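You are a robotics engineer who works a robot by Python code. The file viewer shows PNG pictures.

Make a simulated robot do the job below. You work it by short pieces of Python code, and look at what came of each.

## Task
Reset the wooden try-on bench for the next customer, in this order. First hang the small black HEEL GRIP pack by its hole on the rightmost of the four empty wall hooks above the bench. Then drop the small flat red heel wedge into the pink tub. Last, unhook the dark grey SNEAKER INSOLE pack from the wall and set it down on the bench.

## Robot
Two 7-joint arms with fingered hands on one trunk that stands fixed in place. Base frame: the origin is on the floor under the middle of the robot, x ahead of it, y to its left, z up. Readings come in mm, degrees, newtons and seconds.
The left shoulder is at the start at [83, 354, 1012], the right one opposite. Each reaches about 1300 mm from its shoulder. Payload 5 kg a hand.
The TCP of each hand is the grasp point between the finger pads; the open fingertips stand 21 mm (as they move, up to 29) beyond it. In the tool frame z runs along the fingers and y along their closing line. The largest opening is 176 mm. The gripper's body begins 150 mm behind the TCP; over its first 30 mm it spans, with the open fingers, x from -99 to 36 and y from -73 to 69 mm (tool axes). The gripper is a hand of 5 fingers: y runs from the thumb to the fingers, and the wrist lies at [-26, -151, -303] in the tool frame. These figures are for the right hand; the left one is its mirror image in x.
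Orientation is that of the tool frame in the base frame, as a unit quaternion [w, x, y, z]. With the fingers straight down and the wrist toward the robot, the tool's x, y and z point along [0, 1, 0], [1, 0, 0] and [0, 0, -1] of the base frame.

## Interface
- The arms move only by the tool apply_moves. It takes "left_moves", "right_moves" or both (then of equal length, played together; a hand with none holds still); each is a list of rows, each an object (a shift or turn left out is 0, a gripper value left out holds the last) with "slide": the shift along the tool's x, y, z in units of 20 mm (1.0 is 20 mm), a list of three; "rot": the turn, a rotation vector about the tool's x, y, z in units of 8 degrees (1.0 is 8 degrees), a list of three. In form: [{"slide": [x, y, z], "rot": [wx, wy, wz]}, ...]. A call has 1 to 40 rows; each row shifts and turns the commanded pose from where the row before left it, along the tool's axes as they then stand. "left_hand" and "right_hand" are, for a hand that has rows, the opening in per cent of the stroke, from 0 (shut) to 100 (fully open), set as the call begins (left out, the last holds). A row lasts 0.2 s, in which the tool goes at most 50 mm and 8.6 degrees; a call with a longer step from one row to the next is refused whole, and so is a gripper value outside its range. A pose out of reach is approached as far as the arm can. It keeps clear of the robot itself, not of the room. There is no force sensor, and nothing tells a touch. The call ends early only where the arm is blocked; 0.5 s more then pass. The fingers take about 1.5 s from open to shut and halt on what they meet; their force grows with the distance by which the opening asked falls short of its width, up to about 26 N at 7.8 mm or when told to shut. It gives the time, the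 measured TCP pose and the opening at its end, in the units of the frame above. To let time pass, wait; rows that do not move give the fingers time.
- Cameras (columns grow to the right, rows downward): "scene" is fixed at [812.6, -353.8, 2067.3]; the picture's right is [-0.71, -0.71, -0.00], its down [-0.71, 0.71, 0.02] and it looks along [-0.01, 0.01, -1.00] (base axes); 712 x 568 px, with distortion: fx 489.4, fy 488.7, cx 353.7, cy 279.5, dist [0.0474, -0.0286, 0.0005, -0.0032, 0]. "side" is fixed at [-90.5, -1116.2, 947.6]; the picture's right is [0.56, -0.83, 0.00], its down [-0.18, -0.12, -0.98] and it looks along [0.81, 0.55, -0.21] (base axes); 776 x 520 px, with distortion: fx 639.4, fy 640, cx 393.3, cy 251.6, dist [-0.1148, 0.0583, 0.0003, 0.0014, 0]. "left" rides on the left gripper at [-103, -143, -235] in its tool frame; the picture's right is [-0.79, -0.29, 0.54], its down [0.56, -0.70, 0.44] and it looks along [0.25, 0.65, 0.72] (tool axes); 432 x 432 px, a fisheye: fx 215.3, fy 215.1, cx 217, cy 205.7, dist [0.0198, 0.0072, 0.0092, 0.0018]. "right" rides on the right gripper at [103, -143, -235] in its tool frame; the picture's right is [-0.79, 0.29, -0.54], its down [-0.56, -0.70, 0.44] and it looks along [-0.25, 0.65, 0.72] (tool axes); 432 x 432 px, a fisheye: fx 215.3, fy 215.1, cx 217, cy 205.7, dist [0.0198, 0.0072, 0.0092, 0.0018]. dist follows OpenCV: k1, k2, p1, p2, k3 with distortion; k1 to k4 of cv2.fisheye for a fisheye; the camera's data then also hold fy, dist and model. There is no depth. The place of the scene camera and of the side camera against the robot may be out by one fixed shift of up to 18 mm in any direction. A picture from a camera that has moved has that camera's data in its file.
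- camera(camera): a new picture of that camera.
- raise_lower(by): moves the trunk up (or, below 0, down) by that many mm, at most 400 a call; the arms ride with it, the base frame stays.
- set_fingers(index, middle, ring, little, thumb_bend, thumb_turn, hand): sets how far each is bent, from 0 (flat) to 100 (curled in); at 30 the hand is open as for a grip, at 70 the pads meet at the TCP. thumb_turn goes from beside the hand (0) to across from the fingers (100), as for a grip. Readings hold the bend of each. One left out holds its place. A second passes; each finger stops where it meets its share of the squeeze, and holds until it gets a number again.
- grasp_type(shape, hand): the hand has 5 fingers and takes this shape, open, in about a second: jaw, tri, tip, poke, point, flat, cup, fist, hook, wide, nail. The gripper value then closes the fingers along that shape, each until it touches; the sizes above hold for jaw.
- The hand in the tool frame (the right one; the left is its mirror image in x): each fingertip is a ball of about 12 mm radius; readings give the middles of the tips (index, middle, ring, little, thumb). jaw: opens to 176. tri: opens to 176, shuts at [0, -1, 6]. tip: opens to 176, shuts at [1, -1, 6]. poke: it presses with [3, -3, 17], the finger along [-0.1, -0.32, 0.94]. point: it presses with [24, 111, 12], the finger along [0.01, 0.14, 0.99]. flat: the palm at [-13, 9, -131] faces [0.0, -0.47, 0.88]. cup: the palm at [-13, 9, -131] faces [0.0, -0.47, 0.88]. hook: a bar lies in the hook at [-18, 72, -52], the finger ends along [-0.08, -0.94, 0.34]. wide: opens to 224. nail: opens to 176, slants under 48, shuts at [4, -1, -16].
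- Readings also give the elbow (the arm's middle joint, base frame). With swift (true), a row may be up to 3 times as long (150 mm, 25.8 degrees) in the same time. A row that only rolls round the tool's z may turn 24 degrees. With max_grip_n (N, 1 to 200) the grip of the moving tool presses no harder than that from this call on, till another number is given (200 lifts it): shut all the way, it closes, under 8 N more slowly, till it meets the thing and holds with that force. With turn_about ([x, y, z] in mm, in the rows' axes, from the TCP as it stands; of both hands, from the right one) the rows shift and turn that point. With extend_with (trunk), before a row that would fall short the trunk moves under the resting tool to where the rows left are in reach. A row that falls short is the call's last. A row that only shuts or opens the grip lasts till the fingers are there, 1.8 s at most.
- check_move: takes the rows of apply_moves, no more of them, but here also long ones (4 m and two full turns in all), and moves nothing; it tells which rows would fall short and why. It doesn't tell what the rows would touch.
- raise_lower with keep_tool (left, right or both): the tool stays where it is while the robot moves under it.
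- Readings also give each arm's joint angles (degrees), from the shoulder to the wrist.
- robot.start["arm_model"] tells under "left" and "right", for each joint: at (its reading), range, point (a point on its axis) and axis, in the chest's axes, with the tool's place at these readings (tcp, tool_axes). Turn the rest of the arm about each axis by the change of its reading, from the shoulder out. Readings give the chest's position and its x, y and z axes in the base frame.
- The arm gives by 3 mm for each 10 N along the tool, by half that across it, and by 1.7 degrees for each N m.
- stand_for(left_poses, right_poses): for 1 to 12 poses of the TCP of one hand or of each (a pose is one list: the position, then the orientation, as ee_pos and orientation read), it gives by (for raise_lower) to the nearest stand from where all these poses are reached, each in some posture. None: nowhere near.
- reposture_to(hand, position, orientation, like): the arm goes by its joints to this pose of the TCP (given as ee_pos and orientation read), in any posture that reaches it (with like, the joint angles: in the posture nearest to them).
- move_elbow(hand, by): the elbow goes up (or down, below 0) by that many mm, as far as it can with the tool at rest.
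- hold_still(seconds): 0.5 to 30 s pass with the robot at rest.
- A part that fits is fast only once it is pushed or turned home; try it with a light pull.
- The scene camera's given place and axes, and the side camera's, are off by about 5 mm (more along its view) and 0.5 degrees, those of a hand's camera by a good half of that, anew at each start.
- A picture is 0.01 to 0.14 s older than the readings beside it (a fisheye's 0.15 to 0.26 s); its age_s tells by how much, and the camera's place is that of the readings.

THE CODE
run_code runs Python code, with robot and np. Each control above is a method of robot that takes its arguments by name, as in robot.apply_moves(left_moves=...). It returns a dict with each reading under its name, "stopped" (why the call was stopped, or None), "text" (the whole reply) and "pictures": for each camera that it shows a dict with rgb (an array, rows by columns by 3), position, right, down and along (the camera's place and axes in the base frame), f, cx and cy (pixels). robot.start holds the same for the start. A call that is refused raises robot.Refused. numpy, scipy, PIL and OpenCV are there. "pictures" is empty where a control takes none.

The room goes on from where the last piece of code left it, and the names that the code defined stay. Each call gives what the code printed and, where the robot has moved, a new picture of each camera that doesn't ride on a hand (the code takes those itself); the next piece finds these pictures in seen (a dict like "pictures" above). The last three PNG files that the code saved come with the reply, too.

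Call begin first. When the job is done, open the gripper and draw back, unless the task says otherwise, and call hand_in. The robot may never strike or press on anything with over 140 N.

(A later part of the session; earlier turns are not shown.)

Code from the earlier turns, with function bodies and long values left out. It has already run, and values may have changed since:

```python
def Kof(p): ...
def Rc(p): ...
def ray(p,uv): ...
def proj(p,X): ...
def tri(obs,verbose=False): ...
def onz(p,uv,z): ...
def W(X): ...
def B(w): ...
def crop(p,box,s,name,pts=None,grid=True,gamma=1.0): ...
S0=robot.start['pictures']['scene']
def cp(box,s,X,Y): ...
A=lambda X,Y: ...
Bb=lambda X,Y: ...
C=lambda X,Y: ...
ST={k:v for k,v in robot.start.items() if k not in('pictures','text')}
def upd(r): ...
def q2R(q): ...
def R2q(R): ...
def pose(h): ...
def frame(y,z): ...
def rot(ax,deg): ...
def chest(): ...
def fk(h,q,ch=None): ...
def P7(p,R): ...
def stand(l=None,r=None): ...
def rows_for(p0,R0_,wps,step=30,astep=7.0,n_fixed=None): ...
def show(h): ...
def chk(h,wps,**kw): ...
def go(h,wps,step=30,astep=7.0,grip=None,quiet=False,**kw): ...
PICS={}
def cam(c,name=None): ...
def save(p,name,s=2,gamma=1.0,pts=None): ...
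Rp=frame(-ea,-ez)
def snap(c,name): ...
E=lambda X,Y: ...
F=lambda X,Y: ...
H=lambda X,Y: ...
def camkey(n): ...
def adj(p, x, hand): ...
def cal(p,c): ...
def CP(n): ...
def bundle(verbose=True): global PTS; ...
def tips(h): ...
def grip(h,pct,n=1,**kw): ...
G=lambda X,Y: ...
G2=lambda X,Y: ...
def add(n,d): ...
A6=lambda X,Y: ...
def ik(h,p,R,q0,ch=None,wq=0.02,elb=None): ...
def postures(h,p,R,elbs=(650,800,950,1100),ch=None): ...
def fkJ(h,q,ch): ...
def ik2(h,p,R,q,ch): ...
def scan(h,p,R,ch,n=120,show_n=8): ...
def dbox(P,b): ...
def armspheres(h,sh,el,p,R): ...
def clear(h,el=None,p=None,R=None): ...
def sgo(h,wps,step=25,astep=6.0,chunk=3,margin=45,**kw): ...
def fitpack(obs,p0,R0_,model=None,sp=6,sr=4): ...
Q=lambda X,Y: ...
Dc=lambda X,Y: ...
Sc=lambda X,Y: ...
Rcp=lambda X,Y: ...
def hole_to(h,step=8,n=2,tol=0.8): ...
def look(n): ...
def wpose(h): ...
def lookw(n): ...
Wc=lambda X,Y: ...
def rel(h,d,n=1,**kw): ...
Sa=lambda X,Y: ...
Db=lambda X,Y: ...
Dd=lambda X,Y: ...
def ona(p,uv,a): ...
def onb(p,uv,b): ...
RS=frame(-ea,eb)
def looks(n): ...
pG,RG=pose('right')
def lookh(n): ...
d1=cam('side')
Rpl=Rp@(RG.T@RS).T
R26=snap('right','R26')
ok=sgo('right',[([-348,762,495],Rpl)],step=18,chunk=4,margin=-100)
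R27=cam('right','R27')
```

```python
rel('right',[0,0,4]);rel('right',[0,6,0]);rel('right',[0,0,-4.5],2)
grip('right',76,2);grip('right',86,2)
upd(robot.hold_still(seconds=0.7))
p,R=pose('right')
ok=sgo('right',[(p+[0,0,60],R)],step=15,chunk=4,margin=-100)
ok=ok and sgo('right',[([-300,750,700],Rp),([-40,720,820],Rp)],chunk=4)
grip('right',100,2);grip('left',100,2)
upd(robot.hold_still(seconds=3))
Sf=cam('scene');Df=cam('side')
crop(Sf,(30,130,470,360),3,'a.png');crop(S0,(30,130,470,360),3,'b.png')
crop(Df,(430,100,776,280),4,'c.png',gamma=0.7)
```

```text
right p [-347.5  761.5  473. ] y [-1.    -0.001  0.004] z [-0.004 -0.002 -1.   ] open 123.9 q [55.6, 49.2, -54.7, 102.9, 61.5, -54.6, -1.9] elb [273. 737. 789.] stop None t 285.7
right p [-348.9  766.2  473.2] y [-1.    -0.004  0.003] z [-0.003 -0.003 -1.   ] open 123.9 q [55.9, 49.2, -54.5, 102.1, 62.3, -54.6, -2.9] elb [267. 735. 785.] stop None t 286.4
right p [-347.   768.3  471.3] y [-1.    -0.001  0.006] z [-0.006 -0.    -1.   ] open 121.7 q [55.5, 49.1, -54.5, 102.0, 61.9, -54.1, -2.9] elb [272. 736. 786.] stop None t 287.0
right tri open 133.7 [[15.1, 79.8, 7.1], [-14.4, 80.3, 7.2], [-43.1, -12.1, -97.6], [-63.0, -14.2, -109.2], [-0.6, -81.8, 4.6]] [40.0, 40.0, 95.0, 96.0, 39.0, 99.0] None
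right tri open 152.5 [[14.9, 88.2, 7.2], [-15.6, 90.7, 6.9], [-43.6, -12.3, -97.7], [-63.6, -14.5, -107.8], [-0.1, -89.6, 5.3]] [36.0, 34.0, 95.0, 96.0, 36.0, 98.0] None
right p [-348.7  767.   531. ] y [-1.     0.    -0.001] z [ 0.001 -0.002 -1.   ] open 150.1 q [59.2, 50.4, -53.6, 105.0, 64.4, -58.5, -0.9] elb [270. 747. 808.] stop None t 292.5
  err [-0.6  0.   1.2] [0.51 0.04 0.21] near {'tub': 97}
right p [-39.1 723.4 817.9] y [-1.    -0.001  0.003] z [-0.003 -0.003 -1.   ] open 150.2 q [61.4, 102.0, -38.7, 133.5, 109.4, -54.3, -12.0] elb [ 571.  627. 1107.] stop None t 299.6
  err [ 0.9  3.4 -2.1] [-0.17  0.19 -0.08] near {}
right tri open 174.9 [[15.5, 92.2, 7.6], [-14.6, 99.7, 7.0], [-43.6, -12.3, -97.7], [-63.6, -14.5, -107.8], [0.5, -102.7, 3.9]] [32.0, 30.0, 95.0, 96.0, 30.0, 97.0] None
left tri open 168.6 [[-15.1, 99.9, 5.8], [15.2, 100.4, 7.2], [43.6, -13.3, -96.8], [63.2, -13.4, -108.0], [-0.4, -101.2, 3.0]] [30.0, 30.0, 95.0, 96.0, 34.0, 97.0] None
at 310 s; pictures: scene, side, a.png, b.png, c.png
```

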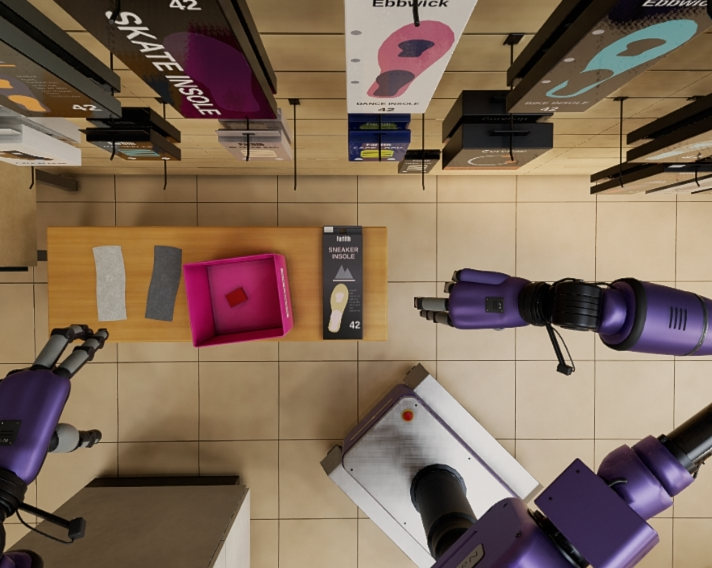

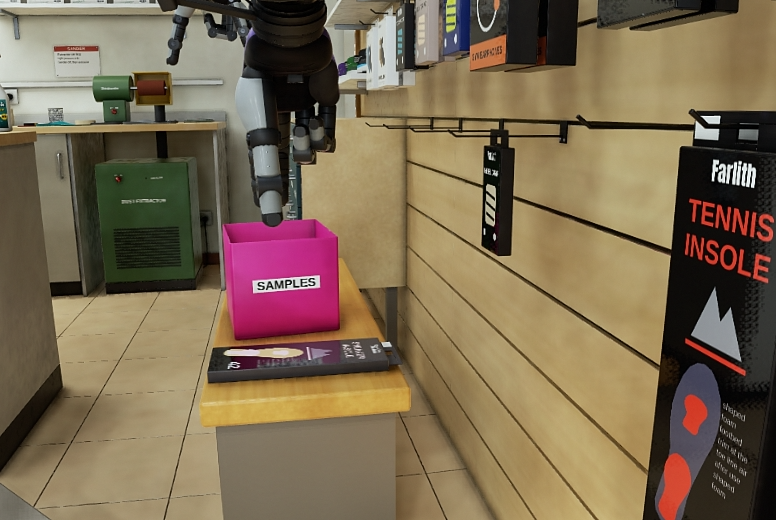

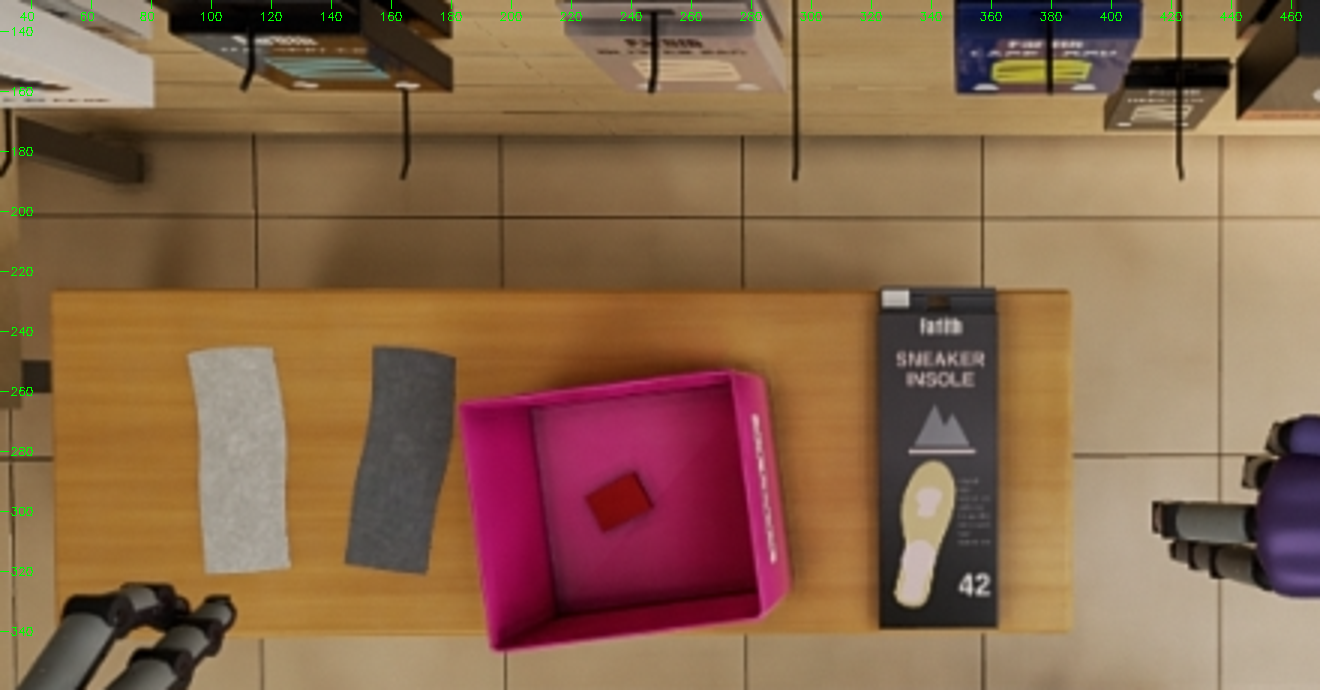

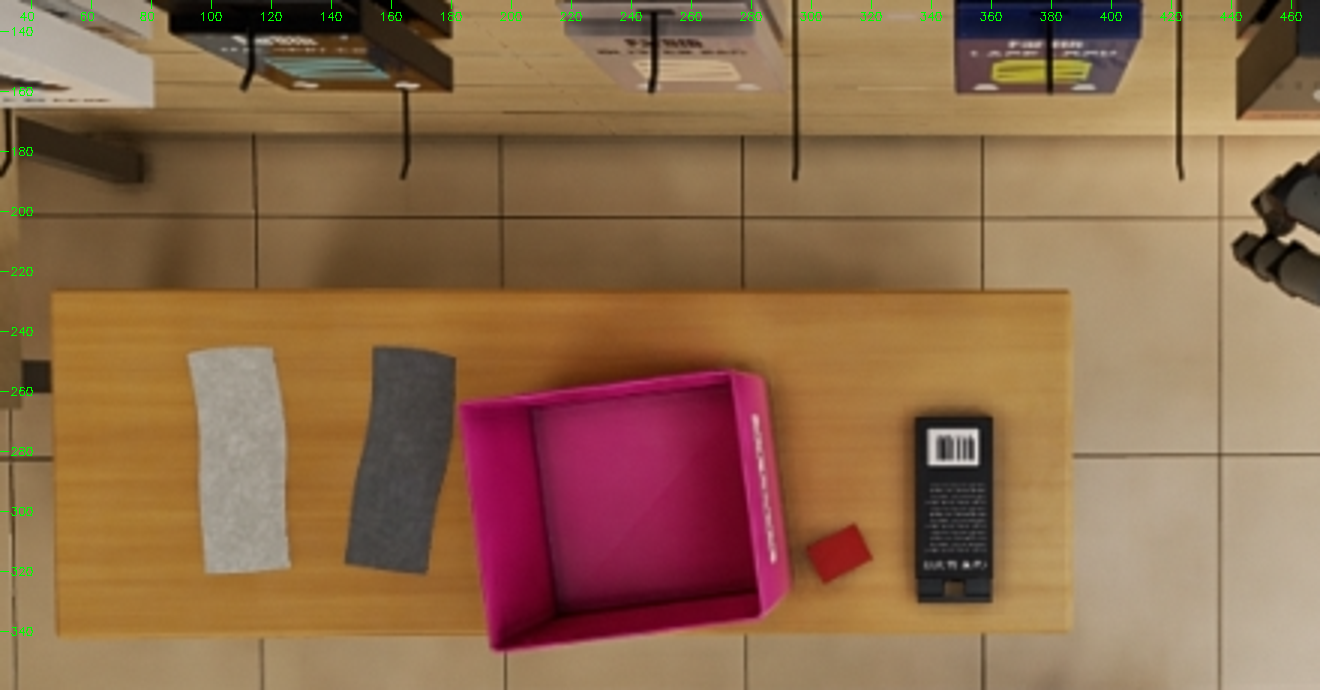

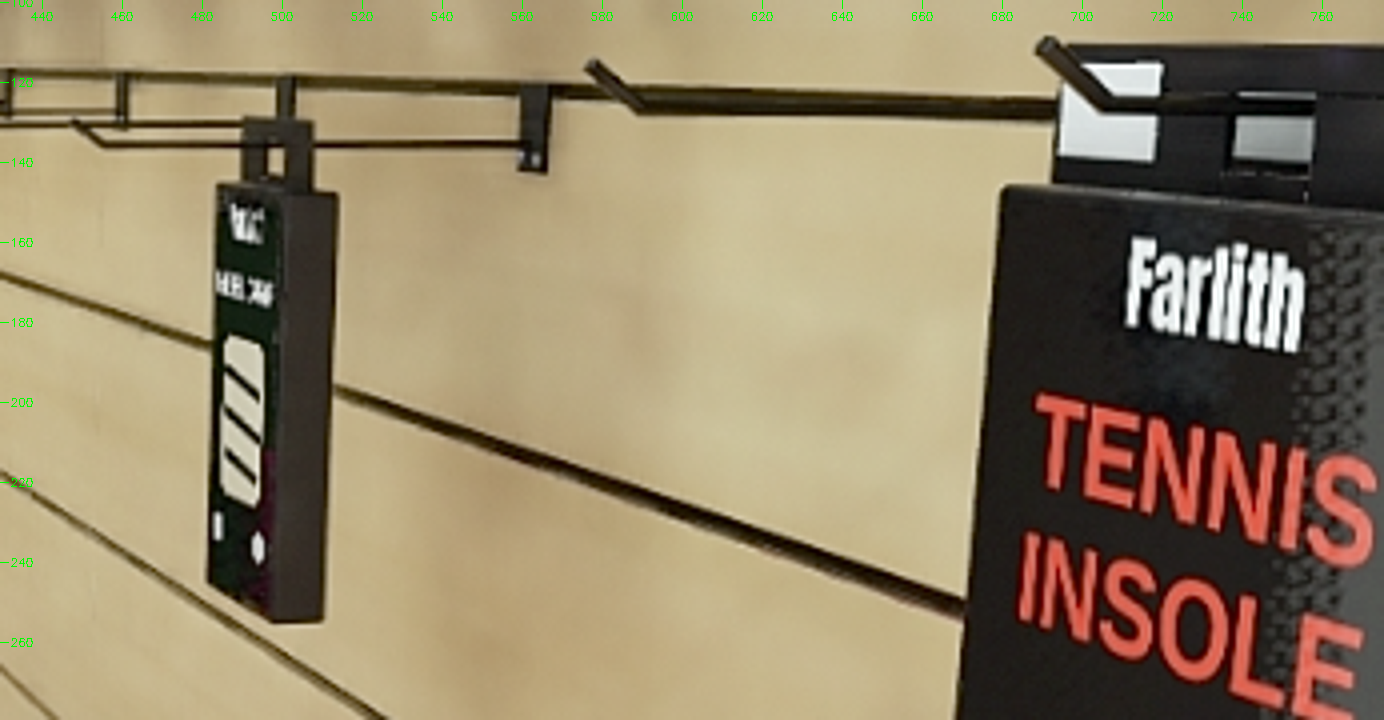

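Request:
hand_in()

```text
Handed in.
```

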